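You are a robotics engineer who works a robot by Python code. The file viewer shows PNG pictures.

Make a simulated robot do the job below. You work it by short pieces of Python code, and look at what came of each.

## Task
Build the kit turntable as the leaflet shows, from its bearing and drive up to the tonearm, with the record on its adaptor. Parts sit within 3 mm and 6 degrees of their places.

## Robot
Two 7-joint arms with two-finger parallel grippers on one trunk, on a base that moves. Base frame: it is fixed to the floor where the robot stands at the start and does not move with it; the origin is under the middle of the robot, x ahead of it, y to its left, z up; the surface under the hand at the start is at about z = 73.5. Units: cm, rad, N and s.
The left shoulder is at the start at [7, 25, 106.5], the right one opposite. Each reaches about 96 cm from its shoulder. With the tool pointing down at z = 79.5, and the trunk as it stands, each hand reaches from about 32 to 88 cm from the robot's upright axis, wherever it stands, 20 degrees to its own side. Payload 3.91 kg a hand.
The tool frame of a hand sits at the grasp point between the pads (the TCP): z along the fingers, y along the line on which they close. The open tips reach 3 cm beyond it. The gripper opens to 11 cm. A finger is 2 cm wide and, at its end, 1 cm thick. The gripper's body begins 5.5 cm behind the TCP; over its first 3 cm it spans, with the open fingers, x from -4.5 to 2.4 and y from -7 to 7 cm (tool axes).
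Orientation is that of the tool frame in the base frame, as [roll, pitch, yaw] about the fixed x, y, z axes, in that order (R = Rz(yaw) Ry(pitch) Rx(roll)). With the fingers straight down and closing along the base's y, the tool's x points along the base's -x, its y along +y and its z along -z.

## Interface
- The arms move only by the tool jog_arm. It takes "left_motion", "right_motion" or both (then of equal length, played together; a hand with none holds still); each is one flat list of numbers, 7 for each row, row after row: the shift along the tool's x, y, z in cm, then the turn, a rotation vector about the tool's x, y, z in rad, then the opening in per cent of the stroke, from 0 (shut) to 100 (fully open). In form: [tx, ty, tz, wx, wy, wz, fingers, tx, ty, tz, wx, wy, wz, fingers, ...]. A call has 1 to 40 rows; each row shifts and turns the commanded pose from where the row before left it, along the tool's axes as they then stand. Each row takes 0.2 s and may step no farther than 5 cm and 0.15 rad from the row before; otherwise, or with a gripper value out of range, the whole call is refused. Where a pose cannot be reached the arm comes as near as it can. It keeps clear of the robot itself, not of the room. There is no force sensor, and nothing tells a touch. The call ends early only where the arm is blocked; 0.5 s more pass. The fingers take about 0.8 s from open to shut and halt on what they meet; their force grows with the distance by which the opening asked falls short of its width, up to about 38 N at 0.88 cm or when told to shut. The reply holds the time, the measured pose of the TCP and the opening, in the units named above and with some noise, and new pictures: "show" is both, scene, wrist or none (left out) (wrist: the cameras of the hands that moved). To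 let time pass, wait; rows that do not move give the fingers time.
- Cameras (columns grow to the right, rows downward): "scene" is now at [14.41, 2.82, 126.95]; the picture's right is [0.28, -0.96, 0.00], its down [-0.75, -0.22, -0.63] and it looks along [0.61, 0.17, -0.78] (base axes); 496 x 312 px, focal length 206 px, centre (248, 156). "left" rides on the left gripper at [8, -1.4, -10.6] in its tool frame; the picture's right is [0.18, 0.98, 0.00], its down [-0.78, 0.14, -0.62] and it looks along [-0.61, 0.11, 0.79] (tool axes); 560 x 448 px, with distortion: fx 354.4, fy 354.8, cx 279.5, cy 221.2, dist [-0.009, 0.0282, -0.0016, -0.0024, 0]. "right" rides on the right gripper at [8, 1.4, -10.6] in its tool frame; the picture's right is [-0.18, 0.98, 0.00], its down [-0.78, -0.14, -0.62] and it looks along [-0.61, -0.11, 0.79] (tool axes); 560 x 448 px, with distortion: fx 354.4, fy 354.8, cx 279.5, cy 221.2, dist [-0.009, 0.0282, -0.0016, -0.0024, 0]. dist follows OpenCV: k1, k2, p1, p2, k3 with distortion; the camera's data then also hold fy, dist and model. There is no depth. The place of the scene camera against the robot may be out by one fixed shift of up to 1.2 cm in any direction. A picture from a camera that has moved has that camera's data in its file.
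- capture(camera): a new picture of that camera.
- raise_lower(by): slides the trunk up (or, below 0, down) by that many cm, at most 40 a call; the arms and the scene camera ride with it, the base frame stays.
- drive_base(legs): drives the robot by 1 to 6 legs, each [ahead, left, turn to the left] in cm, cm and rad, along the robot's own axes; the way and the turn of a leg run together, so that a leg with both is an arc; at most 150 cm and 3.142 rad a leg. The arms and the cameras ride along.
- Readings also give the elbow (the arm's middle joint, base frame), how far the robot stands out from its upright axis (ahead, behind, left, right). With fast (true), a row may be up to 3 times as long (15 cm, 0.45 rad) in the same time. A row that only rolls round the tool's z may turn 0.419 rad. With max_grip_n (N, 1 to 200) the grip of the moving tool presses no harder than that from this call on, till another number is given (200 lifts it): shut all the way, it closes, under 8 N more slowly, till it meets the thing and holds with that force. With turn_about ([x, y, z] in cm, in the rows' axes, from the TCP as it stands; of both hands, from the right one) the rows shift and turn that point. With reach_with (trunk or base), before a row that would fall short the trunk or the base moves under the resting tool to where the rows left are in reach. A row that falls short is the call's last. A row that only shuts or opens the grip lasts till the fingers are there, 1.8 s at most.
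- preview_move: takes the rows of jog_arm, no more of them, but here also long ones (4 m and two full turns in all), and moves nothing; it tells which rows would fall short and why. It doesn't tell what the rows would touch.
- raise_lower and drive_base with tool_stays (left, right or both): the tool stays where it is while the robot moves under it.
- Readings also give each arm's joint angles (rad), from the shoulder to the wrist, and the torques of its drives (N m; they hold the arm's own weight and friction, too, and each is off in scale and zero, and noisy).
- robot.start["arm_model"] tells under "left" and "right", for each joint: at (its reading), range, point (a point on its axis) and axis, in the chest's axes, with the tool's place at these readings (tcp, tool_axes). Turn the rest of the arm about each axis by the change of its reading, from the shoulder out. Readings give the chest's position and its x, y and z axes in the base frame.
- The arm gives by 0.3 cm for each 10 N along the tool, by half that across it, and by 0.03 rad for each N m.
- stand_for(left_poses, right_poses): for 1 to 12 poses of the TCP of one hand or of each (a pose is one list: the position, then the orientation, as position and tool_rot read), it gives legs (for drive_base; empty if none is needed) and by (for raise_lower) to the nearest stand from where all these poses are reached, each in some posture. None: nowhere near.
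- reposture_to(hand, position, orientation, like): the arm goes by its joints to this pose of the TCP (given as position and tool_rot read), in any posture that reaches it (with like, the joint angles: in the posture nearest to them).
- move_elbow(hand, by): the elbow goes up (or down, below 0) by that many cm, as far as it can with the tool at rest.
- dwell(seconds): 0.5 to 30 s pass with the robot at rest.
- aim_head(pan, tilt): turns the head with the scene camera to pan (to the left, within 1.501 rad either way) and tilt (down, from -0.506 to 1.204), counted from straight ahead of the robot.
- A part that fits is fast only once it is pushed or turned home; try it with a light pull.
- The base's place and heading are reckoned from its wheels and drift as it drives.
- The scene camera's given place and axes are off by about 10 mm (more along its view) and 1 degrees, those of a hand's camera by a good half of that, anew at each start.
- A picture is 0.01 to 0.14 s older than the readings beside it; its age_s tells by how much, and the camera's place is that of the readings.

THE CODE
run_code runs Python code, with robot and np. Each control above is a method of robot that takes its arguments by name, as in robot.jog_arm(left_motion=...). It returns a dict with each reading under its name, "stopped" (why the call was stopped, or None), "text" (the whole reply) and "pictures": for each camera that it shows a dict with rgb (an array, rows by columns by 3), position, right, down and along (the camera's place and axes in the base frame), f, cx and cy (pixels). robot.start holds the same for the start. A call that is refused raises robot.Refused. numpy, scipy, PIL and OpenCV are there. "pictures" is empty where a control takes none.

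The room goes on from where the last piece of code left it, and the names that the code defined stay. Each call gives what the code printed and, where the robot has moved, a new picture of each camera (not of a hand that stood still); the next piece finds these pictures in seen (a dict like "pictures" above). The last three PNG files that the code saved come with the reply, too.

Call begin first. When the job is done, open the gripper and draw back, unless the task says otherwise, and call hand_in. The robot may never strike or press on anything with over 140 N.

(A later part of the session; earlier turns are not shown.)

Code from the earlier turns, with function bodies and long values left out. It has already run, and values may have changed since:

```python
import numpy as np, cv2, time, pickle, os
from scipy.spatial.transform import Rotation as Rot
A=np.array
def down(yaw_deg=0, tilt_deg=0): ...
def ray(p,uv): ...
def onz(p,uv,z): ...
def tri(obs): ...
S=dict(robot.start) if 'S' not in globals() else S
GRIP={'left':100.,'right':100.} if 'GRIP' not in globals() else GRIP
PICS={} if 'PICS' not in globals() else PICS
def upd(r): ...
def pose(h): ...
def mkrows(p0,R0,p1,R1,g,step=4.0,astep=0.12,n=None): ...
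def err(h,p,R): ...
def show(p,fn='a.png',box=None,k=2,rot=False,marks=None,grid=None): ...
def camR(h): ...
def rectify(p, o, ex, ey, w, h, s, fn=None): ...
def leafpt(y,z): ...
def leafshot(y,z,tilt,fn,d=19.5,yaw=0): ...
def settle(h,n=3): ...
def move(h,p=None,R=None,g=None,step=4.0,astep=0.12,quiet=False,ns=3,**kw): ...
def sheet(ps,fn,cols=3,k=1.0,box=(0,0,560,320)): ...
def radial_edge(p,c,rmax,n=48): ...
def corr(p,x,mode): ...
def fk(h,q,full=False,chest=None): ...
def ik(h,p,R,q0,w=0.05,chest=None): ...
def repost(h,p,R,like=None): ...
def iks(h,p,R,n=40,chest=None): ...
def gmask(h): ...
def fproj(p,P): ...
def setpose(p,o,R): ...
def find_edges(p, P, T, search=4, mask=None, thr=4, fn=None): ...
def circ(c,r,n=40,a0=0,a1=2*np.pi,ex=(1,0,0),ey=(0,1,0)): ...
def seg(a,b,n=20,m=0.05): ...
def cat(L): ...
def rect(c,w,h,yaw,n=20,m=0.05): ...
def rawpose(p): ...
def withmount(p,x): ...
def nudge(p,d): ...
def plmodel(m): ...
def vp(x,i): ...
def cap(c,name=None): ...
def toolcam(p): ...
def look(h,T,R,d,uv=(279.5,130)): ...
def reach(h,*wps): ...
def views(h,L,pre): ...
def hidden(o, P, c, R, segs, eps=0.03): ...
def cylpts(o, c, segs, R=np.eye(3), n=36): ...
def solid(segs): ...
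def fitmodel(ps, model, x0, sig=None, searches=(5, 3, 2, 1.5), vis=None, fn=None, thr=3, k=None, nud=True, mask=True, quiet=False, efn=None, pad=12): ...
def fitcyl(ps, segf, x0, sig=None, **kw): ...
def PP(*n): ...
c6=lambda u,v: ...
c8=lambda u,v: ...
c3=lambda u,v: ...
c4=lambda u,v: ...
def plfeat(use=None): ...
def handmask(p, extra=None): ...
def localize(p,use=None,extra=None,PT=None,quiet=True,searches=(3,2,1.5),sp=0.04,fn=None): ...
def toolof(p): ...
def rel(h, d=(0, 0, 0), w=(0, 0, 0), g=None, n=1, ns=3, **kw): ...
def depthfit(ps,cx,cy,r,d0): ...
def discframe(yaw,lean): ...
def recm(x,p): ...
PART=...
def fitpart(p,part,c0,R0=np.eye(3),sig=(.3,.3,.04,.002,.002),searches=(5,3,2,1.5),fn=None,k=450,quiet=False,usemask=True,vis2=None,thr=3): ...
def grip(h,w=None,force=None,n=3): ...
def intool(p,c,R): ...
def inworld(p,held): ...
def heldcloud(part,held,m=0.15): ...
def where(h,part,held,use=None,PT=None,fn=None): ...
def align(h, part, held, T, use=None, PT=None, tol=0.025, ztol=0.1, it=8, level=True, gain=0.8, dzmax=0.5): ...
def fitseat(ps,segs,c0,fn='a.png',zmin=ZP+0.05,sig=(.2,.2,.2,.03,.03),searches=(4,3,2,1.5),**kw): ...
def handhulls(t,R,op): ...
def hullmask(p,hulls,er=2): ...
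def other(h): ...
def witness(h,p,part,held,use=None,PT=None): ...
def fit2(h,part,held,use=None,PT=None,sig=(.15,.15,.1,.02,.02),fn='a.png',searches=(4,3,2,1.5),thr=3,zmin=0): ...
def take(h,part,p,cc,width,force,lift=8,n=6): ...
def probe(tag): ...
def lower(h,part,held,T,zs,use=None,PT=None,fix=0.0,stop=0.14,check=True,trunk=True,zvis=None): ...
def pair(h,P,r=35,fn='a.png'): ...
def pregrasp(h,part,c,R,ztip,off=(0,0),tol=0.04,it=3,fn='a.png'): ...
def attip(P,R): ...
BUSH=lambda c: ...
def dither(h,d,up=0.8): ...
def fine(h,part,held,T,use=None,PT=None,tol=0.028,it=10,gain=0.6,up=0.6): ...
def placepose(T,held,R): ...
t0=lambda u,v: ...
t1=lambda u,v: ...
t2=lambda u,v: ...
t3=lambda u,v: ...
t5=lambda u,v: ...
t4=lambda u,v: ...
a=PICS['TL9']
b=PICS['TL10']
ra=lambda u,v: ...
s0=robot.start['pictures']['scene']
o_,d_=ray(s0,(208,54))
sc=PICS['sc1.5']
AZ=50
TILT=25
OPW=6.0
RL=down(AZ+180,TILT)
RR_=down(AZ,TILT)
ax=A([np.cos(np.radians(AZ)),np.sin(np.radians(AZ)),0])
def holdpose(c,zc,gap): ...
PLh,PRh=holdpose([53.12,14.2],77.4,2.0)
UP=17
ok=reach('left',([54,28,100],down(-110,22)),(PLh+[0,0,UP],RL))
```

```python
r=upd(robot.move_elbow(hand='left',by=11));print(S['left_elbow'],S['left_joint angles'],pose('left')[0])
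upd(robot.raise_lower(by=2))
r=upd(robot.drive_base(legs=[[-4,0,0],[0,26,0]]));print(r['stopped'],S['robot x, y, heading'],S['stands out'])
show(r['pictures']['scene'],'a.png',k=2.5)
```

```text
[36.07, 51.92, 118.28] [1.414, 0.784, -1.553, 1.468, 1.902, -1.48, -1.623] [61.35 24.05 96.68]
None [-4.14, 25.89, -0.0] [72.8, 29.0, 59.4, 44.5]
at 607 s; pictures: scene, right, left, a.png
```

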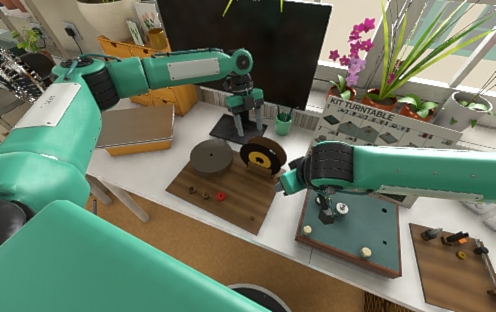

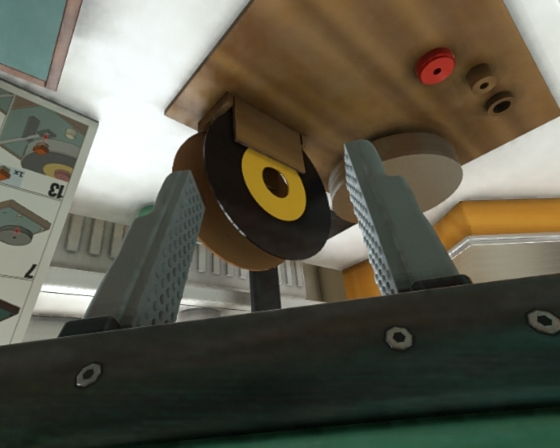

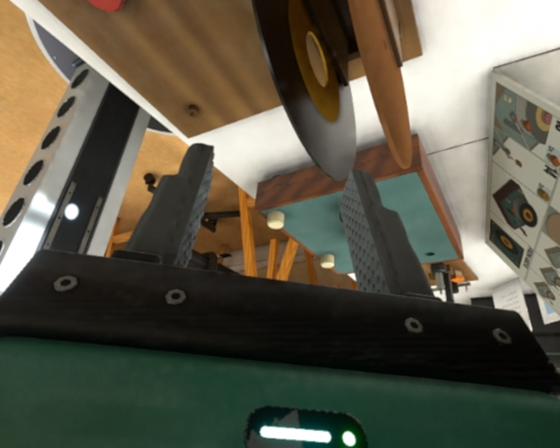

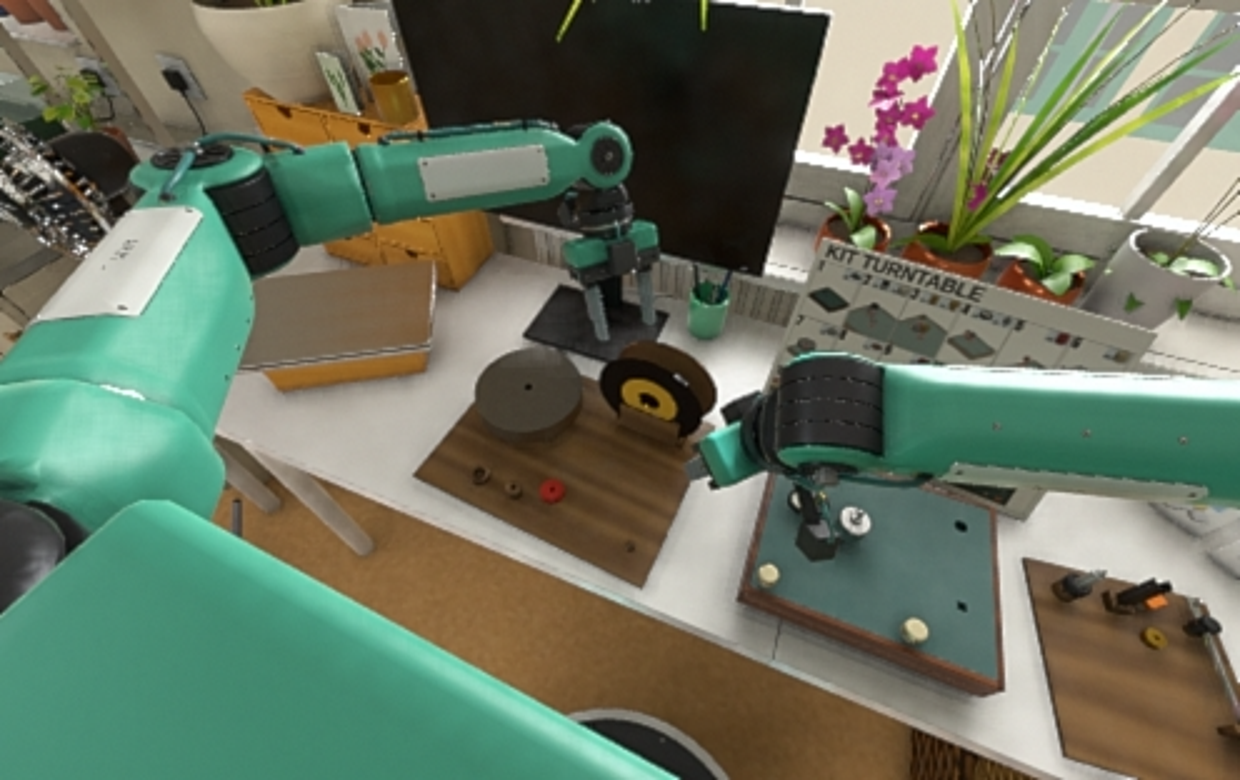

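```python
cap('left','RK0');cap('right','RK1')
r=upd(robot.drive_base(legs=[[0,26.3,0]]));print(r['stopped'],S['robot x, y, heading'],S['stands out'])
upd(robot.aim_head(pan=0.3,tilt=0.85))
PLAT=[(9.0,0,3.4,'tsb'),(0.7,0,3.4,'tx')];PART['platter']=PLAT
def fitplat(c0,R0=np.eye(3),ps=None,sig=(1,1,.1,.003,.003),searches=(10,6,4,2,1.5),fn='a.png',cloud=True,quiet=False,k=700):
    ps=[cap('left'),cap('right')] if ps is None else ps
    for a,b in(ps,ps[::-1]):
        t,R=toolof(b);a['mask']=handmask(a)&hullmask(a,handhulls(t,R,b['open']))
    c0=A(c0,float);RR=lambda x:Rot.from_rotvec([x[3],x[4],0]).as_matrix()@R0
    x,im=fitmodel(ps,lambda x,q:cylpts(q['position'],c0+x[:3],PLAT,RR(x),90),np.zeros(5),sig,searches,lambda x,q,P:~hidden(q['position'],P,c0+x[:3],RR(x),solid(PLAT)),fn,k=k,quiet=quiet)
    print('platter',c0+x[:3],'tilt',np.degrees(np.cross(RR(x)[:,2],[0,0,1.]))[:2]);return c0+x[:3],RR(x),ps
cP,RP,ps=fitplat([53.12,66.17,75.7])
print(pose('left')[0],pose('right')[0])
```

```text
None [-3.99, 51.09, 0.003] [72.8, 29.0, 59.0, 45.0]
fit [ 0.27  -0.164  0.109 -0.     0.002] sd [0.02  0.022 0.024 0.003 0.002] rms 0.82 n [47, 81]
platter [53.39  66.006 75.809] tilt [ 0.011 -0.092]
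[57.46 75.03 98.85] [41.25 55.74 98.62]
at 610 s; pictures: scene, right, left, a.png
```

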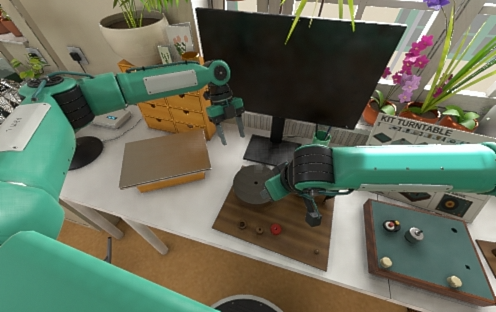

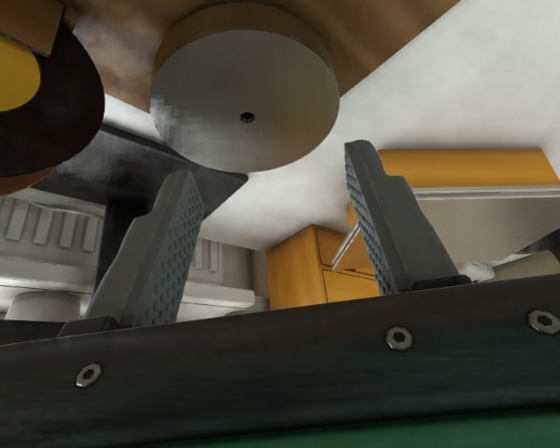

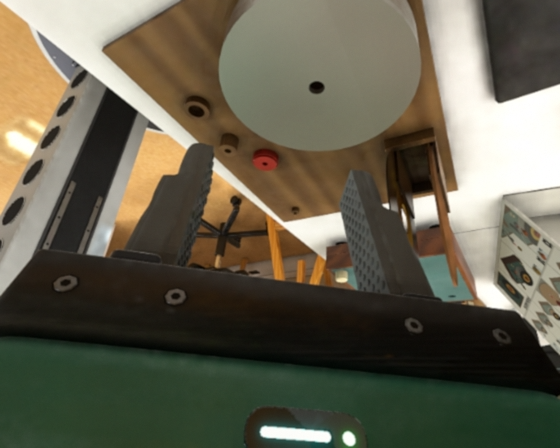

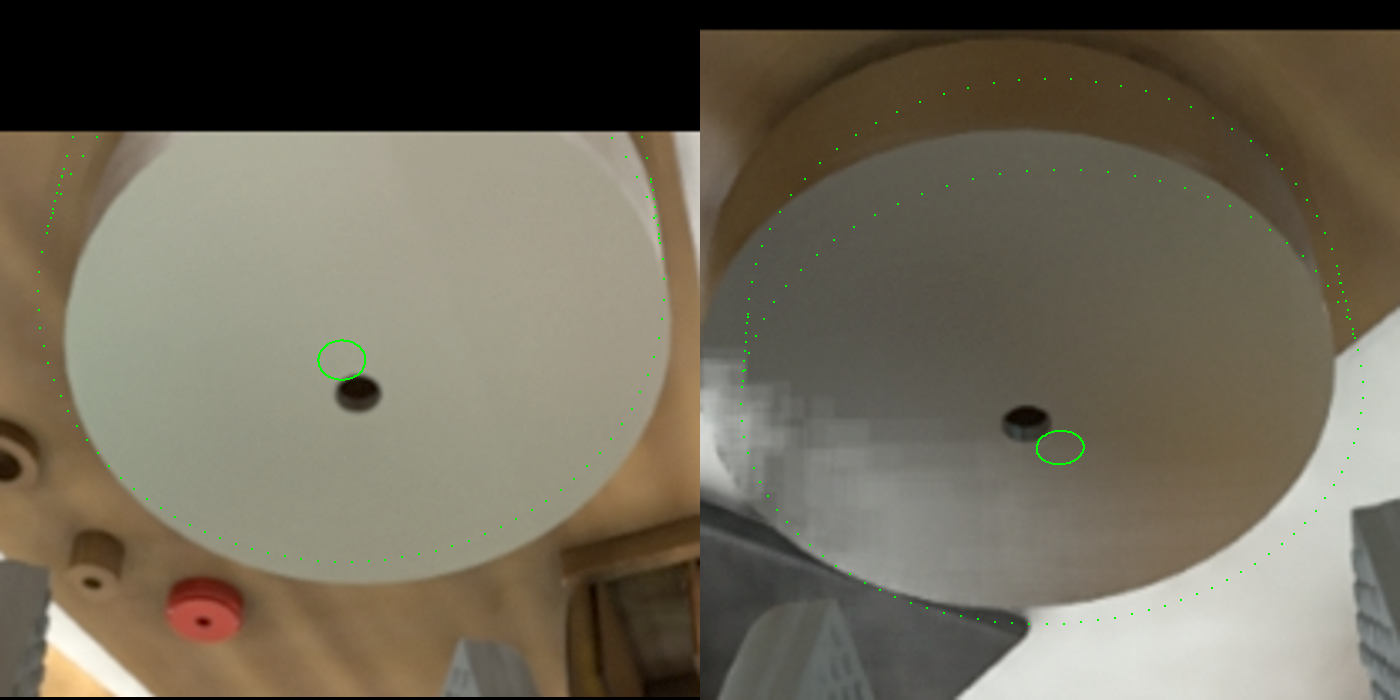

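```python
X,e=tri([(ps[0],(316.5,87)),(ps[1],(247.5,117))]);print(X,e)
cP,RP,ps=fitplat([X[0],X[1],75.7],ps=ps,searches=(4,2,1.5))
print('record',onz(ps[0],(265,163),75.5))
```

```text
[53.249 64.667 79.117] [0.047 0.047]
fit [ 0.018 -0.003  0.041 -0.002  0.001] sd [0.016 0.017 0.018 0.001 0.001] rms 0.36 n [185, 224]
platter [53.266 64.664 75.741] tilt [ 0.128 -0.048]
record [39.71  53.111 75.5  ]
at 610 s; pictures: a.png
```

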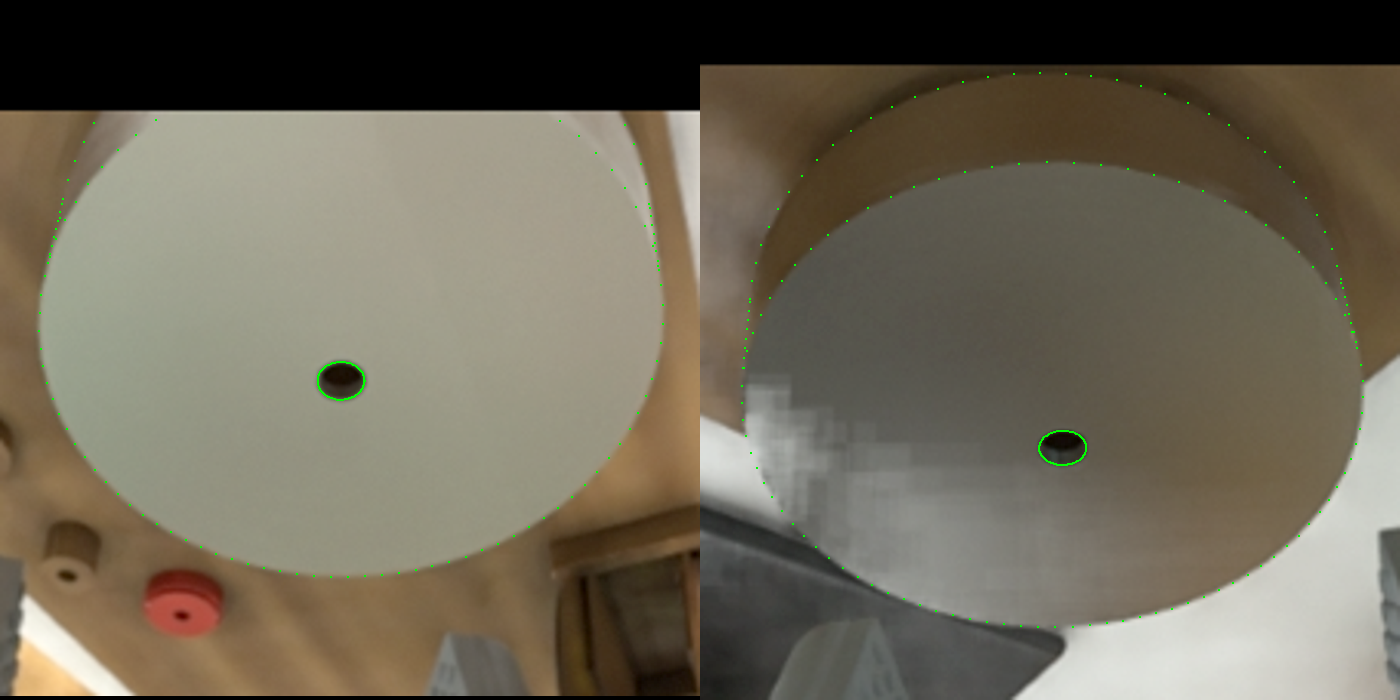

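```python
lib15=r'''
def jog2(rl,rr,**kw):
    r=None
    for i in range(0,len(rl),40):
        r=upd(robot.jog_arm(left_motion=[float(x) for w in rl[i:i+40] for x in w],right_motion=[float(x) for w in rr[i:i+40] for x in w],**kw))
        GRIP['left']=rl[min(i+39,len(rl)-1)][6];GRIP['right']=rr[min(i+39,len(rr)-1)][6]
        if r['stopped']: print('STOPPED',r['stopped']);break
    return r
def rel2(dl,dr,n=1,ns=3,wl=(0,0,0),wr=(0,0,0),Rs=None,**kw):
    rows=[]
    for i,(h,d,w) in enumerate((('left',dl,wl),('right',dr,wr))):
        R=pose(h)[1] if Rs is None else Rs[i];g=GRIP[h]
        rows.append(mkrows(np.zeros(3),R,A(d,float),Rot.from_rotvec(w).as_matrix()@R,g,n=n)+[[0,0,0,0,0,0,g]]*ns)
    return jog2(*rows,**kw)
def goto2(PLt,RLt,PRt,RRt,step=1.5):
    (a,Ra),(b,Rb)=cap('left')['raw'],cap('right')['raw']
    n=max(1,int(np.ceil(max(np.linalg.norm(PLt-a),np.linalg.norm(PRt-b))/step)))
    rel2(PLt-a,PRt-b,n=n,wl=Rot.from_matrix(RLt@Ra.T).as_rotvec(),wr=Rot.from_matrix(RRt@Rb.T).as_rotvec())
    print('err',err('left',PLt,RLt),err('right',PRt,RRt))
'''
open('lib15.py','w').write(lib15); exec(lib15)
r=upd(robot.drive_base(legs=[[3.8,0,0]]));print(r['stopped'],S['robot x, y, heading'])
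cP,RP,ps=fitplat(cP,searches=(6,4,2,1.5),fn=None)
a,b=holdpose(cP,77.4+19,1.5);goto2(a,RL,b,RR_)
upd(robot.raise_lower(by=-9))
cP,RP,ps=fitplat(cP,searches=(4,2,1.5))
print(S['left_elbow'],S['right_elbow'],S['stands out'],S['chest position'])
```

```text
None [-0.21, 51.01, -0.01]
fit [-0.061 -0.095 -0.01  -0.002 -0.   ] sd [0.016 0.017 0.018 0.001 0.001] rms 0.35 n [208, 191]
platter [53.206 64.569 75.731] tilt [0.126 0.003]
err (array([ 0.031, -0.006,  0.026]), array([-0.222, -0.057,  0.297])) (array([-0.1  , -0.056, -0.014]), array([-0.258,  0.109, -0.035]))
fit [-0.012  0.114 -0.026 -0.001 -0.001] sd [0.016 0.017 0.016 0.001 0.001] rms 0.38 n [206, 201]
platter [53.193 64.683 75.704] tilt [0.061 0.029]
[36.6, 102.46, 111.17] [44.24, 12.85, 113.98] [72.6, 29.0, 58.8, 45.3] [0.14, 51.54, 115.93]
at 614 s; pictures: scene, right, left, a.png
```

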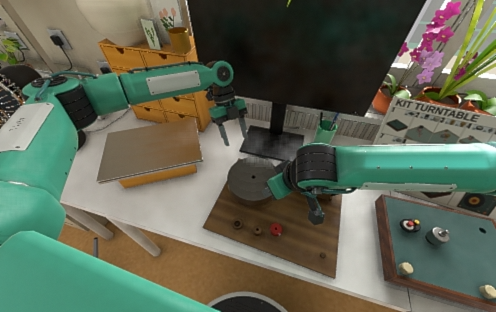

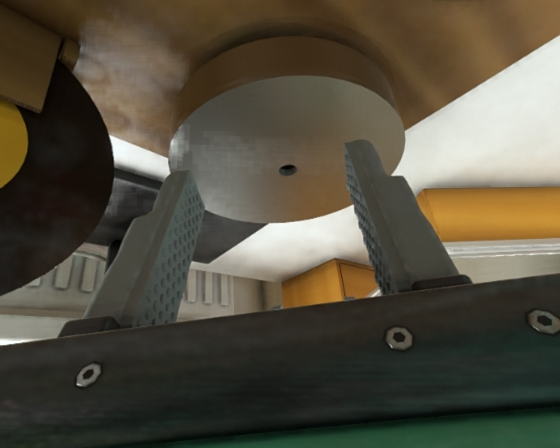

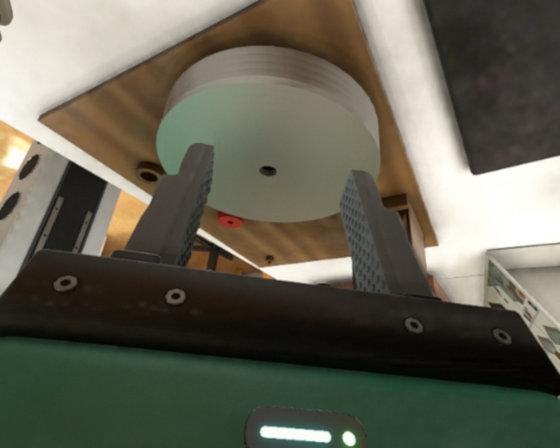

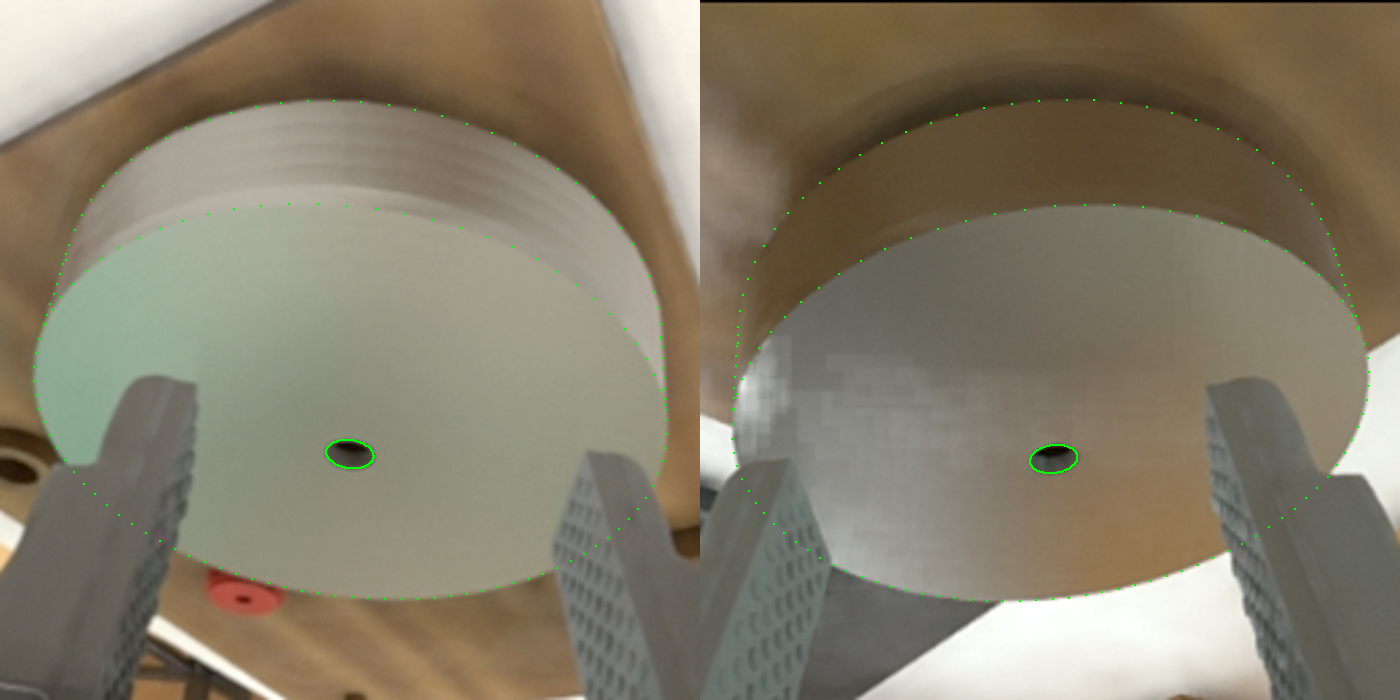

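```python
rel2((0,0,0),(0,0,0),max_grip_n=200);print(S['left_opening'],S['right_opening'])
upd(robot.raise_lower(by=-6));upd(robot.raise_lower(by=-4))
cP,RP,ps=fitplat(cP,searches=(4,2,1.5),fn=None)
a,b=holdpose(cP,77.4,0.35);goto2(a,RL,b,RR_,step=0.5)
cP,RP,ps=fitplat(cP,searches=(4,2,1.5))
def contacts(cP,ps):
    for p in ps:
        t,R=toolof(p)
        Q=[t+R@[-1,s*p['open']/2,3] for s in(-1,1)];print(p['cam'],'gap',[round(np.hypot(*(q-cP)[:2])-9,2) for q in Q],'height',[round(q[2]-cP[2],2) for q in Q],'open',p['open'],S[p['cam']+'_joint torques'])
contacts(cP,ps)
```

```text
5.95 6.0
fit [ 0.116  0.004 -0.015  0.    -0.   ] sd [0.029 0.029 0.016 0.002 0.002] rms 0.25 n [21, 107]
platter [53.31  64.687 75.689] tilt [-0.023  0.014]
err (array([0.036, 0.051, 0.016]), array([ 0.479, -0.023, -0.27 ])) (array([ 0.083, -0.096, -0.004]), array([ 0.156, -0.022, -0.015]))
fit [-0.107  0.014  0.033  0.002  0.   ] sd [0.027 0.027 0.016 0.002 0.002] rms 0.28 n [20, 110]
platter [53.202 64.701 75.722] tilt [-0.087 -0.004]
left gap [np.float64(0.26), np.float64(0.39)] height [np.float64(1.62), np.float64(1.65)] open 5.95 [22.95, 2.27, 10.24, 0.53, 0.44, 0.02, -0.08]
right gap [np.float64(0.23), np.float64(0.19)] height [np.float64(1.72), np.float64(1.71)] open 6.0 [26.43, 0.5, 5.0, 0.91, -0.47, -0.22, -0.08]
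at 619 s; pictures: scene, right, left, a.png
```

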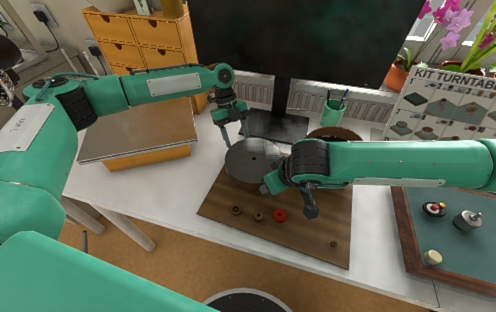

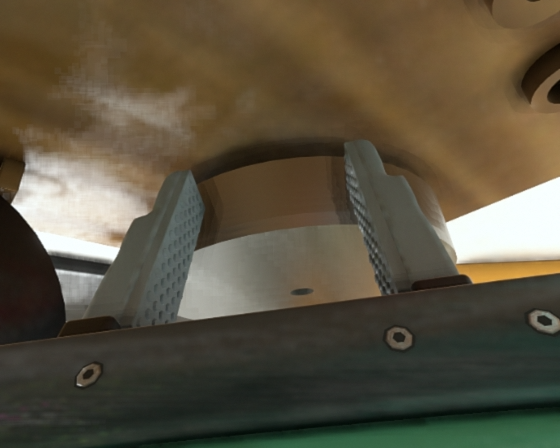

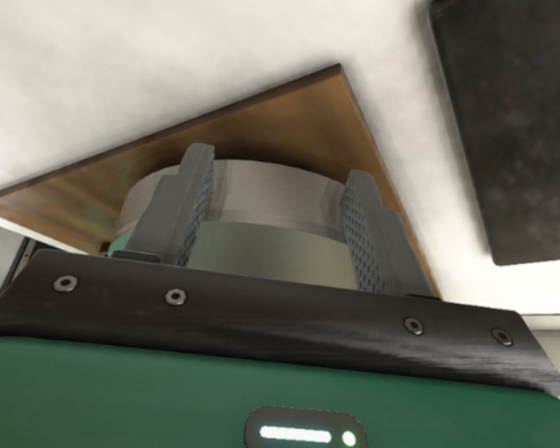

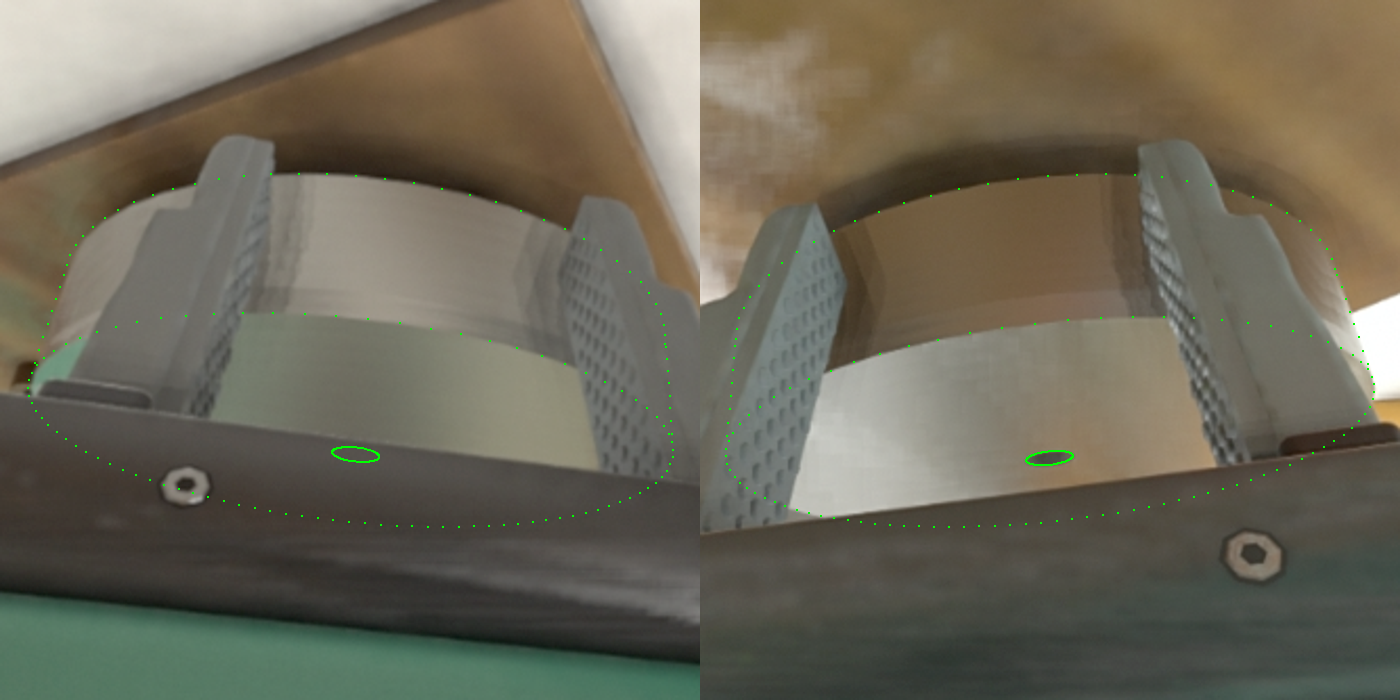

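```python
tq0={h:A(S[h+'_joint torques']) for h in('left','right')}
def jac(h):
    q=A(S[h+'_joint angles']);p0,R0=fk(h,q);J=np.zeros((6,7))
    for i in range(7):
        d=q.copy();d[i]+=1e-4;p1,R1=fk(h,d);J[:3,i]=(p1-p0)/1e-4/100;J[3:,i]=Rot.from_matrix(R1@R0.T).as_rotvec()/1e-4
    return J
def force(h):
    J=jac(h);dt=A(S[h+'_joint torques'])-tq0[h];return np.linalg.lstsq(J[:3].T,dt,rcond=None)[0]
def state(fn=None):
    global cP,RP
    ps=[cap('left'),cap('right')];mid=(toolof(ps[0])[0]+toolof(ps[1])[0])/2
    cP,RP,ps=fitplat(mid+offP,RP,ps,sig=(.3,.3,.3,.02,.02),searches=(5,3,2,1.5),fn=fn,quiet=True)
    for p in ps:
        t,R=toolof(p);Q=[RP.T@(t+R@[-1,s*p['open']/2,3]-cP) for s in(-1,1)]
        print('  ',p['cam'],'gap',A([np.hypot(*q[:2])-9 for q in Q]),'height',A([q[2] for q in Q]),'open',p['open'],'F',force(p['cam']))
    return ps
offP=cP-(toolof(ps[0])[0]+toolof(ps[1])[0])/2
sq=0
for s_ in(0.3,0.25,0.25):
    rel2(-ax*s_,ax*s_,n=3);sq+=s_;print('sq',sq);ps=state()
upd(robot.raise_lower(by=0.6));print('lifted');ps=state('a.png')
upd(robot.dwell(seconds=2));ps=state()
```

```text
sq 0.3
platter [53.18  64.636 75.712] tilt [-0.077 -0.019]
   left gap [0.09  0.154] height [1.721 1.753] open 5.95 F [-0.215 -0.603  0.01 ]
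   right gap [0.044 0.039] height [1.724 1.709] open 6.0 F [0.375 1.506 0.283]
sq 0.55
platter [53.286 64.675 75.682] tilt [-0.043  0.092]
   left gap [-0.019  0.021] height [1.612 1.629] open 5.99 F [-2.282 -4.106  0.32 ]
   right gap [-0.02  -0.057] height [1.709 1.695] open 6.02 F [2.557 7.052 0.398]
sq 0.8
platter [53.428 64.712 75.664] tilt [0.003 0.107]
   left gap [-0.079 -0.159] height [1.678 1.692] open 6.02 F [-6.288 -7.341  0.814]
   right gap [-0.039 -0.045] height [1.713 1.703] open 6.04 F [ 4.27  11.37  -0.664]
lifted
platter [52.991 64.196 76.232] tilt [ 0.61  -0.169]
   left gap [0.558 0.47 ] height [1.867 1.858] open 6.02 F [-6.149 -6.558  1.964]
   right gap [-0.622 -0.643] height [1.605 1.614] open 6.04 F [4.113 8.534 2.293]
platter [53.099 64.506 76.085] tilt [ 0.776 -2.565]
   left gap [0.192 0.134] height [2.179 2.354] open 6.02 F [-5.162 -7.193  0.88 ]
   right gap [-0.272 -0.342] height [1.6   1.428] open 6.04 F [4.543 9.612 0.724]
at 626 s; pictures: scene, right, left, a.png
```

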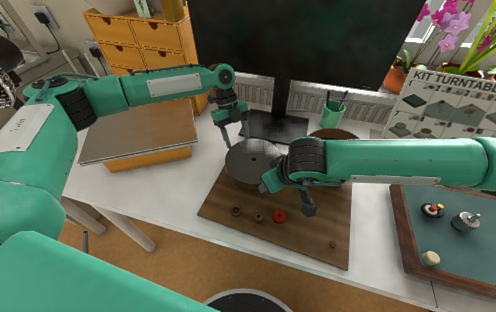

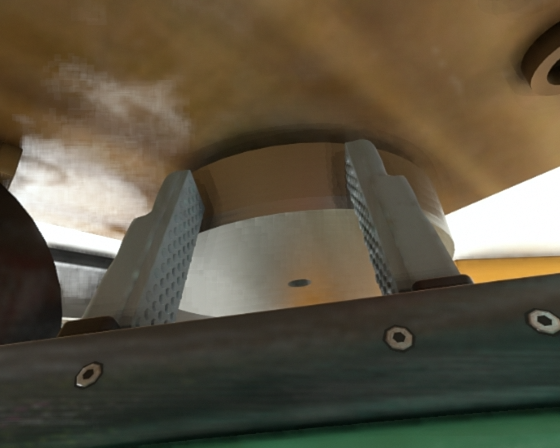

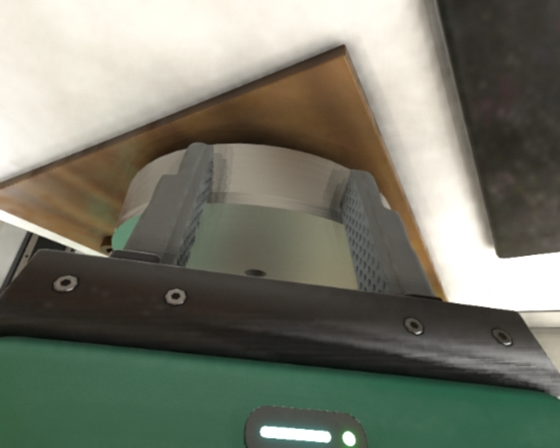

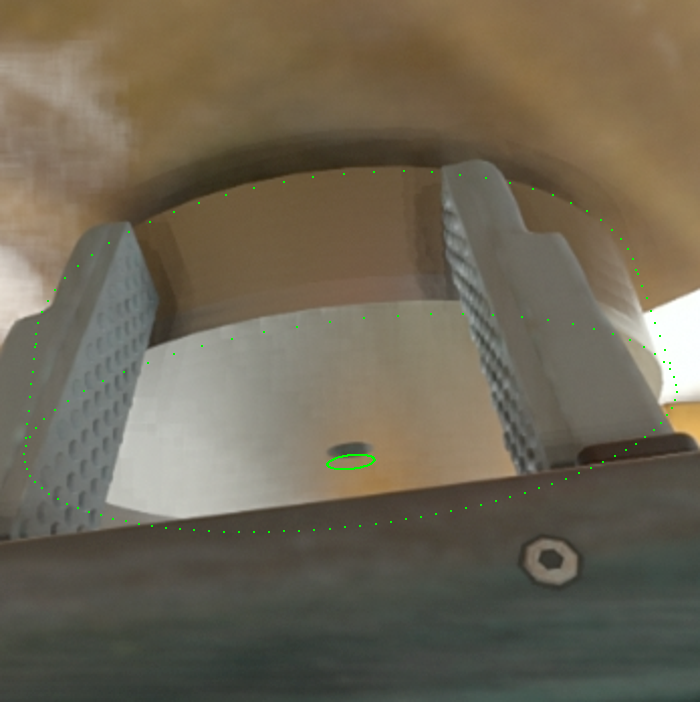

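```python
def fitplat(c0,R0=np.eye(3),ps=None,sig=(1,1,.1,.003,.003),searches=(10,6,4,2,1.5),fn='a.png',quiet=False,k=700):
    ps=[cap('left'),cap('right')] if ps is None else ps
    for a in ps: a['mask']=handmask(a)
    c0=A(c0,float);RR=lambda x:Rot.from_rotvec([x[3],x[4],0]).as_matrix()@R0
    x,im=fitmodel(ps,lambda x,q:cylpts(q['position'],c0+x[:3],PLAT,RR(x),120),np.zeros(5),sig,searches,lambda x,q,P:~hidden(q['position'],P,c0+x[:3],RR(x),solid(PLAT)),fn,k=k,quiet=quiet)
    print('platter',c0+x[:3],'tilt',np.degrees(np.cross(RR(x)[:,2],[0,0,1.]))[:2]);return c0+x[:3],RR(x),ps
def state(dz=0,fn=None,searches=(4,2,1.5),dxy=(0,0)):
    global cP,RP
    cP,RP,ps=fitplat(cP+[dxy[0],dxy[1],dz],RP,sig=(.3,.3,.3,.01,.01),searches=searches,fn=fn,quiet=True)
    for p,Rn in zip(ps,(RL,RR_)):
        t,R=toolof(p);Q=[RP.T@(t+R@[-1,s*p['open']/2,3]-cP) for s in(-1,1)]
        print('  ',p['cam'],'gap',A([np.hypot(*q[:2])-9 for q in Q]),'height',A([q[2] for q in Q]),'open',p['open'],'F',force(p['cam']),'rot',np.degrees(Rot.from_matrix(R@Rn.T).as_rotvec()))
    return ps
cP=A([53.3,64.68,75.7]);RP=np.eye(3);ps=state()
rel2(ax*sq,-ax*sq,n=4);sq=0;ps=state()
upd(robot.raise_lower(by=-1.0));ps=state()
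tq0={h:A(S[h+'_joint torques']) for h in('left','right')}
for s_ in(0.8,0.4,0.4,0.3):
    rel2(-ax*s_,ax*s_,n=4);sq+=s_;print('sq',sq);ps=state(fn='a.png')
```

```text
platter [53.402 64.665 75.666] tilt [0.098 0.084]
   left gap [-0.006 -0.11 ] height [2.347 2.354] open 6.02 F [-5.162 -7.193  0.88 ] rot [ 0.056 -0.299  0.127]
   right gap [-0.065 -0.075] height [2.249 2.243] open 6.04 F [4.543 9.612 0.724] rot [-0.676  0.339 -0.356]
platter [53.37  64.783 75.722] tilt [-0.07  -0.059]
   left gap [0.198 0.191] height [2.298 2.336] open 6.01 F [-1.098  0.554  0.948] rot [-0.403 -0.017  0.28 ]
   right gap [0.251 0.335] height [2.288 2.276] open 5.96 F [ 0.649  0.978 -0.12 ] rot [-0.095  0.041 -0.015]
platter [53.319 64.728 75.662] tilt [-0.159  0.02 ]
   left gap [0.2   0.215] height [1.34  1.384] open 6.01 F [ 0.505 -0.821 -0.644] rot [-0.434 -0.08   0.267]
   right gap [0.326 0.423] height [1.396 1.381] open 5.96 F [ 0.733  3.202 -1.617] rot [-0.093  0.002  0.01 ]
sq 0.8
platter [53.384 64.663 75.641] tilt [0.12  0.073]
   left gap [-0.109 -0.15 ] height [1.343 1.342] open 6.01 F [-6.925 -6.428  1.797] rot [ 0.151 -0.293  0.196]
   right gap [-0.127 -0.113] height [1.256 1.249] open 6.04 F [4.43  9.015 2.438] rot [-0.76   0.373 -0.357]
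sq 1.2000000000000002
platter [53.307 64.743 75.648] tilt [-0.003 -0.03 ]
   left gap [-0.081 -0.095] height [1.453 1.475] open 6.06 F [-15.008 -16.086   2.193] rot [ 0.69  -0.807  0.425]
   right gap [-0.133 -0.13 ] height [1.196 1.183] open 6.09 F [10.536 16.475  4.799] rot [-1.294  0.973 -0.385]
sq 1.6
platter [53.326 64.811 75.648] tilt [-0.078 -0.016]
   left gap [-0.086 -0.133] height [1.473 1.502] open 6.11 F [-20.104 -22.417   1.765] rot [ 1.038 -1.133  0.435]
   right gap [-0.106 -0.114] height [1.154 1.127] open 6.1 F [14.108 23.11   3.924] rot [-1.629  1.13  -0.463]
sq 1.9000000000000001
platter [53.287 64.825 75.682] tilt [-0.043 -0.029]
   left gap [-0.146 -0.157] height [1.415 1.454] open 6.16 F [-23.719 -28.142   2.54 ] rot [ 1.234 -1.429  0.568]
   right gap [-0.128 -0.124] height [1.154 1.138] open 6.13 F [18.494 28.573  5.171] rot [-2.032  1.587 -0.37 ]
at 634 s; pictures: scene, right, left, a.png
```

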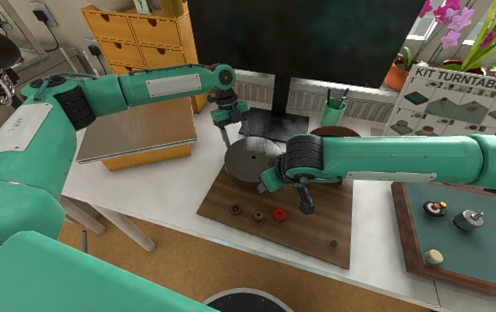

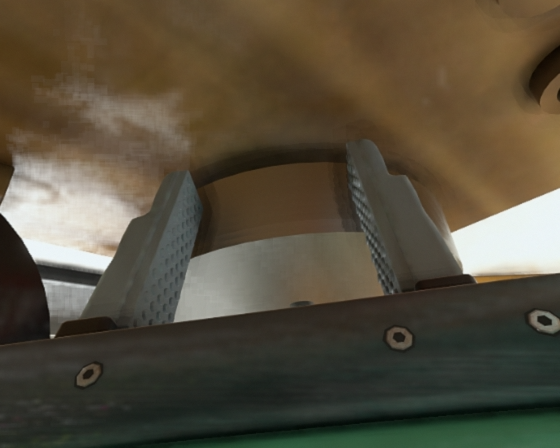

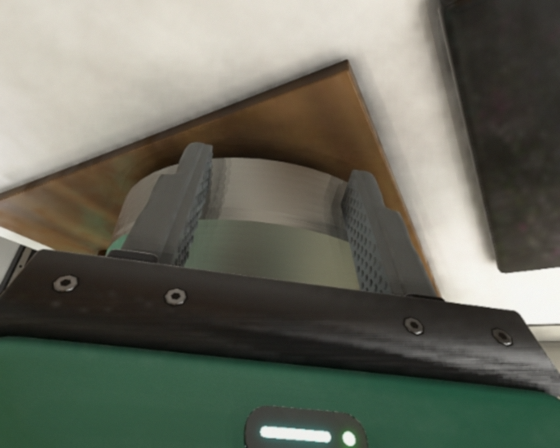

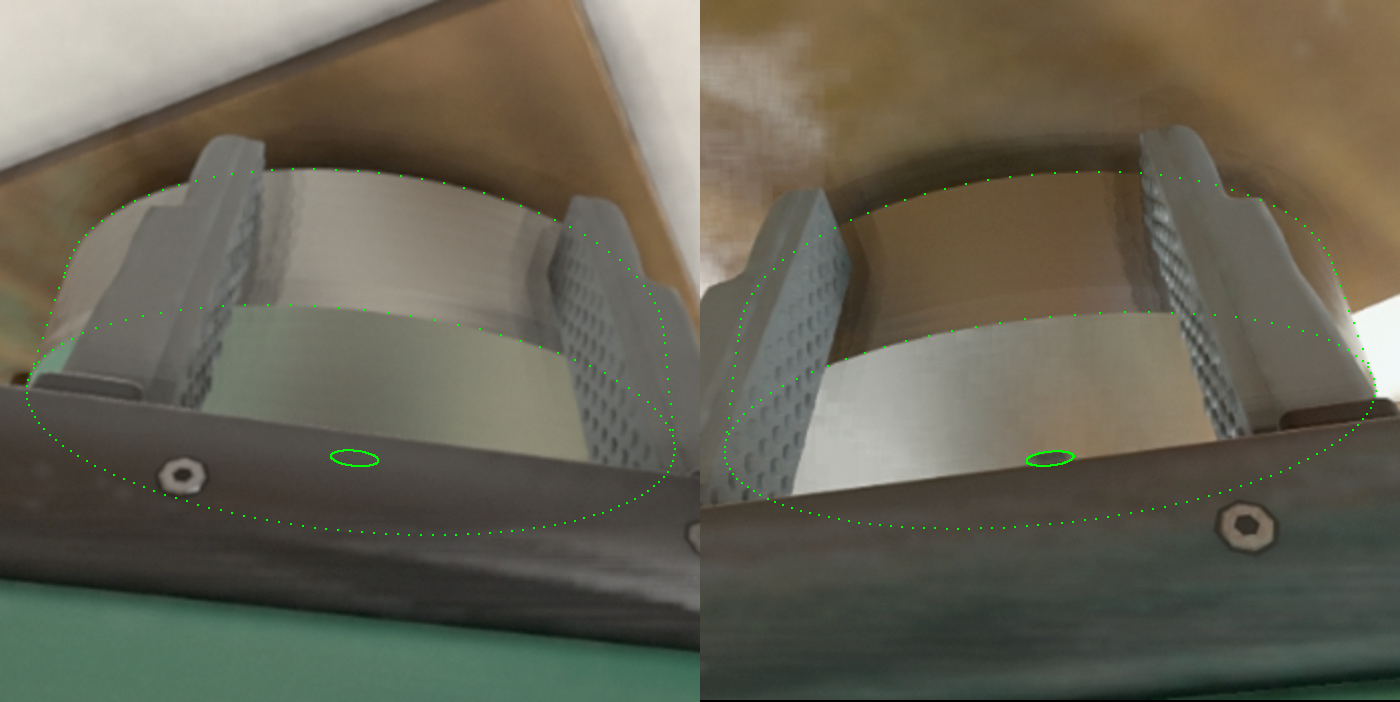

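```python
upd(robot.raise_lower(by=0.3));ps=state(0.15,searches=(6,4,2,1.5))
upd(robot.raise_lower(by=0.3));ps=state(0.2,searches=(6,4,2,1.5))
for i in range(3):
    upd(robot.dwell(seconds=4));ps=state(0,fn='a.png',searches=(6,4,2,1.5))
```

```text
platter [53.321 64.882 75.728] tilt [-0.104 -0.095]
   left gap [-0.202 -0.19 ] height [1.602 1.633] open 6.16 F [-24.272 -27.982   2.61 ] rot [ 1.482 -1.423  0.6  ]
   right gap [-0.089 -0.083] height [1.384 1.361] open 6.16 F [18.66  29.504  6.52 ] rot [-2.026  1.61  -0.421]
platter [53.358 64.856 75.693] tilt [0.022 0.065]
   left gap [-0.133 -0.15 ] height [2.07  2.087] open 6.16 F [-25.439 -28.624   0.752] rot [ 1.403 -1.45   0.48 ]
   right gap [-0.063 -0.043] height [1.729 1.718] open 6.16 F [18.176 26.28   6.585] rot [-2.209  1.648 -0.442]
platter [53.354 64.864 75.695] tilt [-0.031  0.07 ]
   left gap [-0.136 -0.147] height [2.061 2.081] open 6.16 F [-25.042 -28.891   1.234] rot [ 1.401 -1.447  0.566]
   right gap [-0.058 -0.043] height [1.738 1.724] open 6.16 F [18.117 27.182  5.651] rot [-2.162  1.61  -0.416]
platter [53.353 64.863 75.695] tilt [-0.016  0.085]
   left gap [-0.134 -0.151] height [2.063 2.08 ] open 6.16 F [-25.091 -28.994   0.805] rot [ 1.399 -1.445  0.57 ]
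   right gap [-0.059 -0.044] height [1.736 1.724] open 6.16 F [18.081 27.563  5.969] rot [-2.162  1.61  -0.416]
platter [53.348 64.861 75.692] tilt [0.008 0.054]
   left gap [-0.131 -0.148] height [2.071 2.09 ] open 6.16 F [-24.841 -28.865   1.173] rot [ 1.399 -1.445  0.57 ]
   right gap [-0.059 -0.046] height [1.733 1.72 ] open 6.16 F [18.475 27.709  5.532] rot [-2.206  1.647 -0.416]
at 648 s; pictures: scene, right, left, a.png
```

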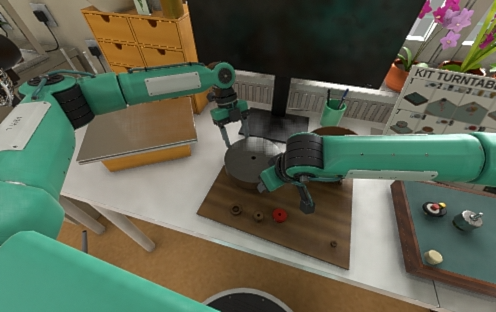

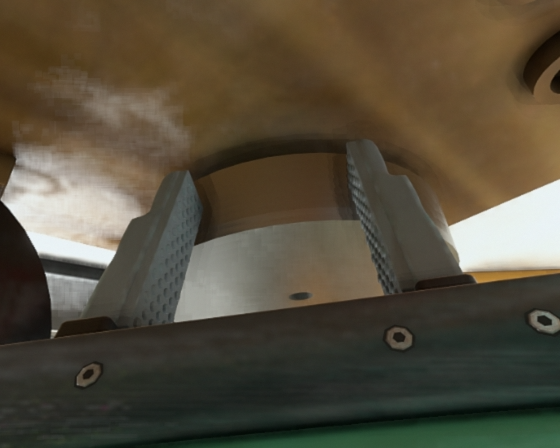

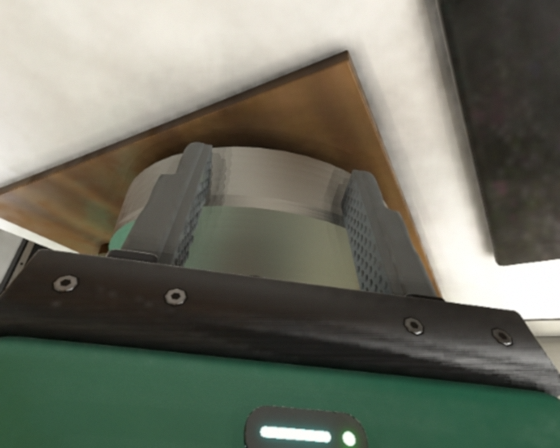

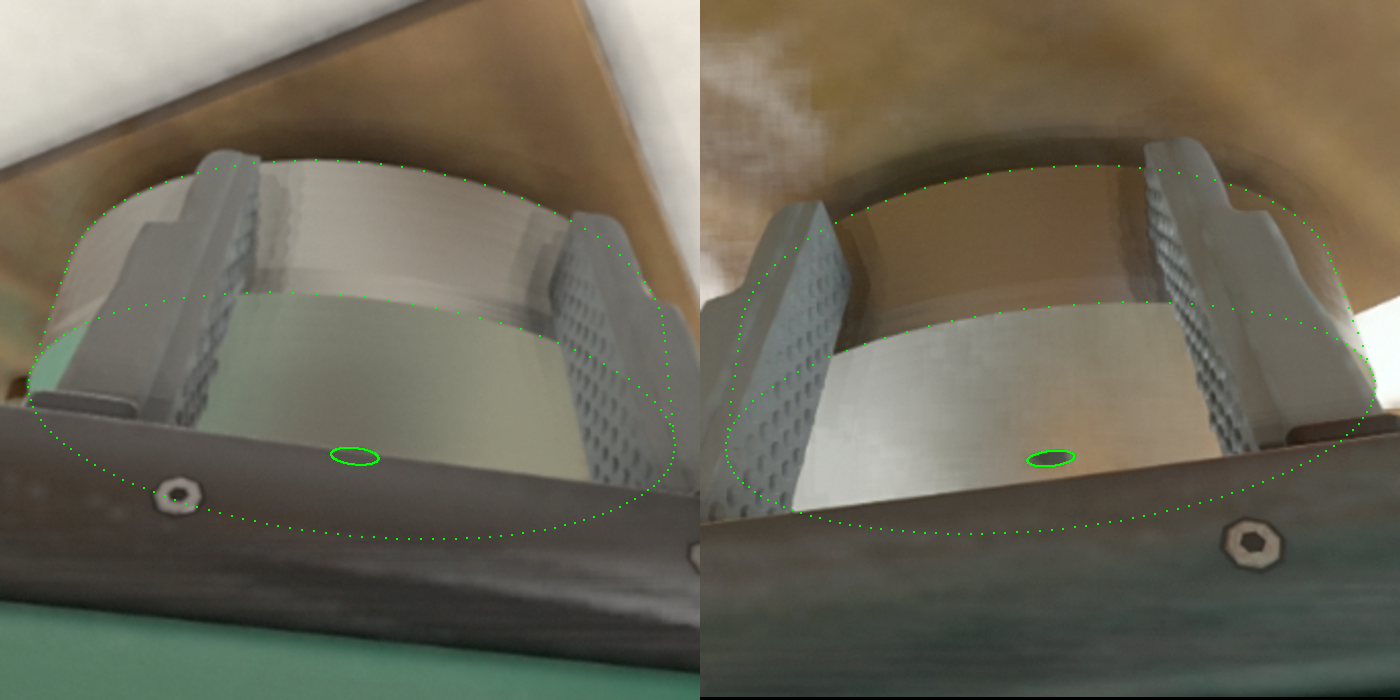

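```python
for by in(-0.3,-0.3,-0.3):
    upd(robot.raise_lower(by=by));print(by,S['chest position'],S['left_joint torques'],S['right_joint torques']);ps=state(0)
for by in(0.3,0.3):
    upd(robot.raise_lower(by=by));print(by,S['chest position'],S['left_joint torques'],S['right_joint torques']);ps=state(0)
```

```text
-0.3 [0.15, 51.49, 106.08] [16.46, -15.69, 10.01, 14.67, 7.71, 0.95, 0.24] [35.87, -8.47, 12.01, -5.8, -6.79, -3.74, -0.38]
platter [53.385 64.799 75.669] tilt [-0.033  0.085]
   left gap [-0.087 -0.095] height [1.86  1.878] open 6.16 F [-22.381 -30.049  -0.402] rot [ 1.336 -1.38   0.356]
   right gap [-0.085 -0.067] height [1.444 1.426] open 6.16 F [18.173 27.585  4.782] rot [-2.067  1.471 -0.513]
-0.3 [-0.03, 51.67, 105.64] [16.02, -14.76, 9.54, 15.39, 7.78, 0.74, 0.18] [35.52, -8.69, 12.13, -5.87, -7.17, -3.82, -0.38]
platter [53.392 64.831 75.637] tilt [-0.076  0.024]
   left gap [-0.106 -0.155] height [1.525 1.545] open 6.16 F [-25.266 -28.56    0.247] rot [ 1.433 -1.388  0.568]
   right gap [-0.11  -0.127] height [1.099 1.085] open 6.16 F [18.596 28.655  4.131] rot [-2.089  1.639 -0.417]
-0.3 [0.06, 51.55, 104.96] [16.8, -14.98, 10.35, 15.67, 7.97, 0.91, 0.3] [35.64, -8.99, 12.3, -5.88, -7.15, -3.92, -0.39]
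platter [53.401 64.818 75.667] tilt [-0.2   0.03]
   left gap [-0.135 -0.132] height [1.161 1.193] open 6.16 F [-25.267 -29.166   1.57 ] rot [ 1.421 -1.434  0.431]
   right gap [-0.138 -0.135] height [0.76  0.741] open 6.16 F [18.475 29.342  4.49 ] rot [-2.076  1.66  -0.371]
0.3 [0.0, 51.44, 105.64] [16.06, -15.61, 9.8, 15.22, 7.9, 0.66, 0.09] [34.97, -7.4, 12.15, -5.85, -6.87, -3.88, -0.28]
platter [53.369 64.843 75.678] tilt [-0.189  0.085]
   left gap [-0.084 -0.074] height [1.502 1.534] open 6.16 F [-24.318 -29.851  -0.123] rot [ 1.496 -1.55   0.676]
   right gap [-0.106 -0.082] height [1.117 1.099] open 6.16 F [18.39  26.426  4.236] rot [-2.068  1.608 -0.356]
0.3 [0.04, 51.31, 105.58] [17.61, -15.32, 10.71, 15.8, 8.15, 0.84, 0.24] [36.99, -8.9, 12.94, -6.1, -7.18, -3.89, -0.36]
platter [53.349 64.81  75.688] tilt [-0.046 -0.073]
   left gap [-0.107 -0.105] height [1.788 1.816] open 6.15 F [-25.486 -29.511   3.108] rot [ 1.539 -1.5    0.679]
   right gap [-0.194 -0.18 ] height [1.272 1.254] open 6.16 F [19.042 28.972  6.698] rot [-2.102  1.668 -0.369]
at 651 s; pictures: scene, right, left
```

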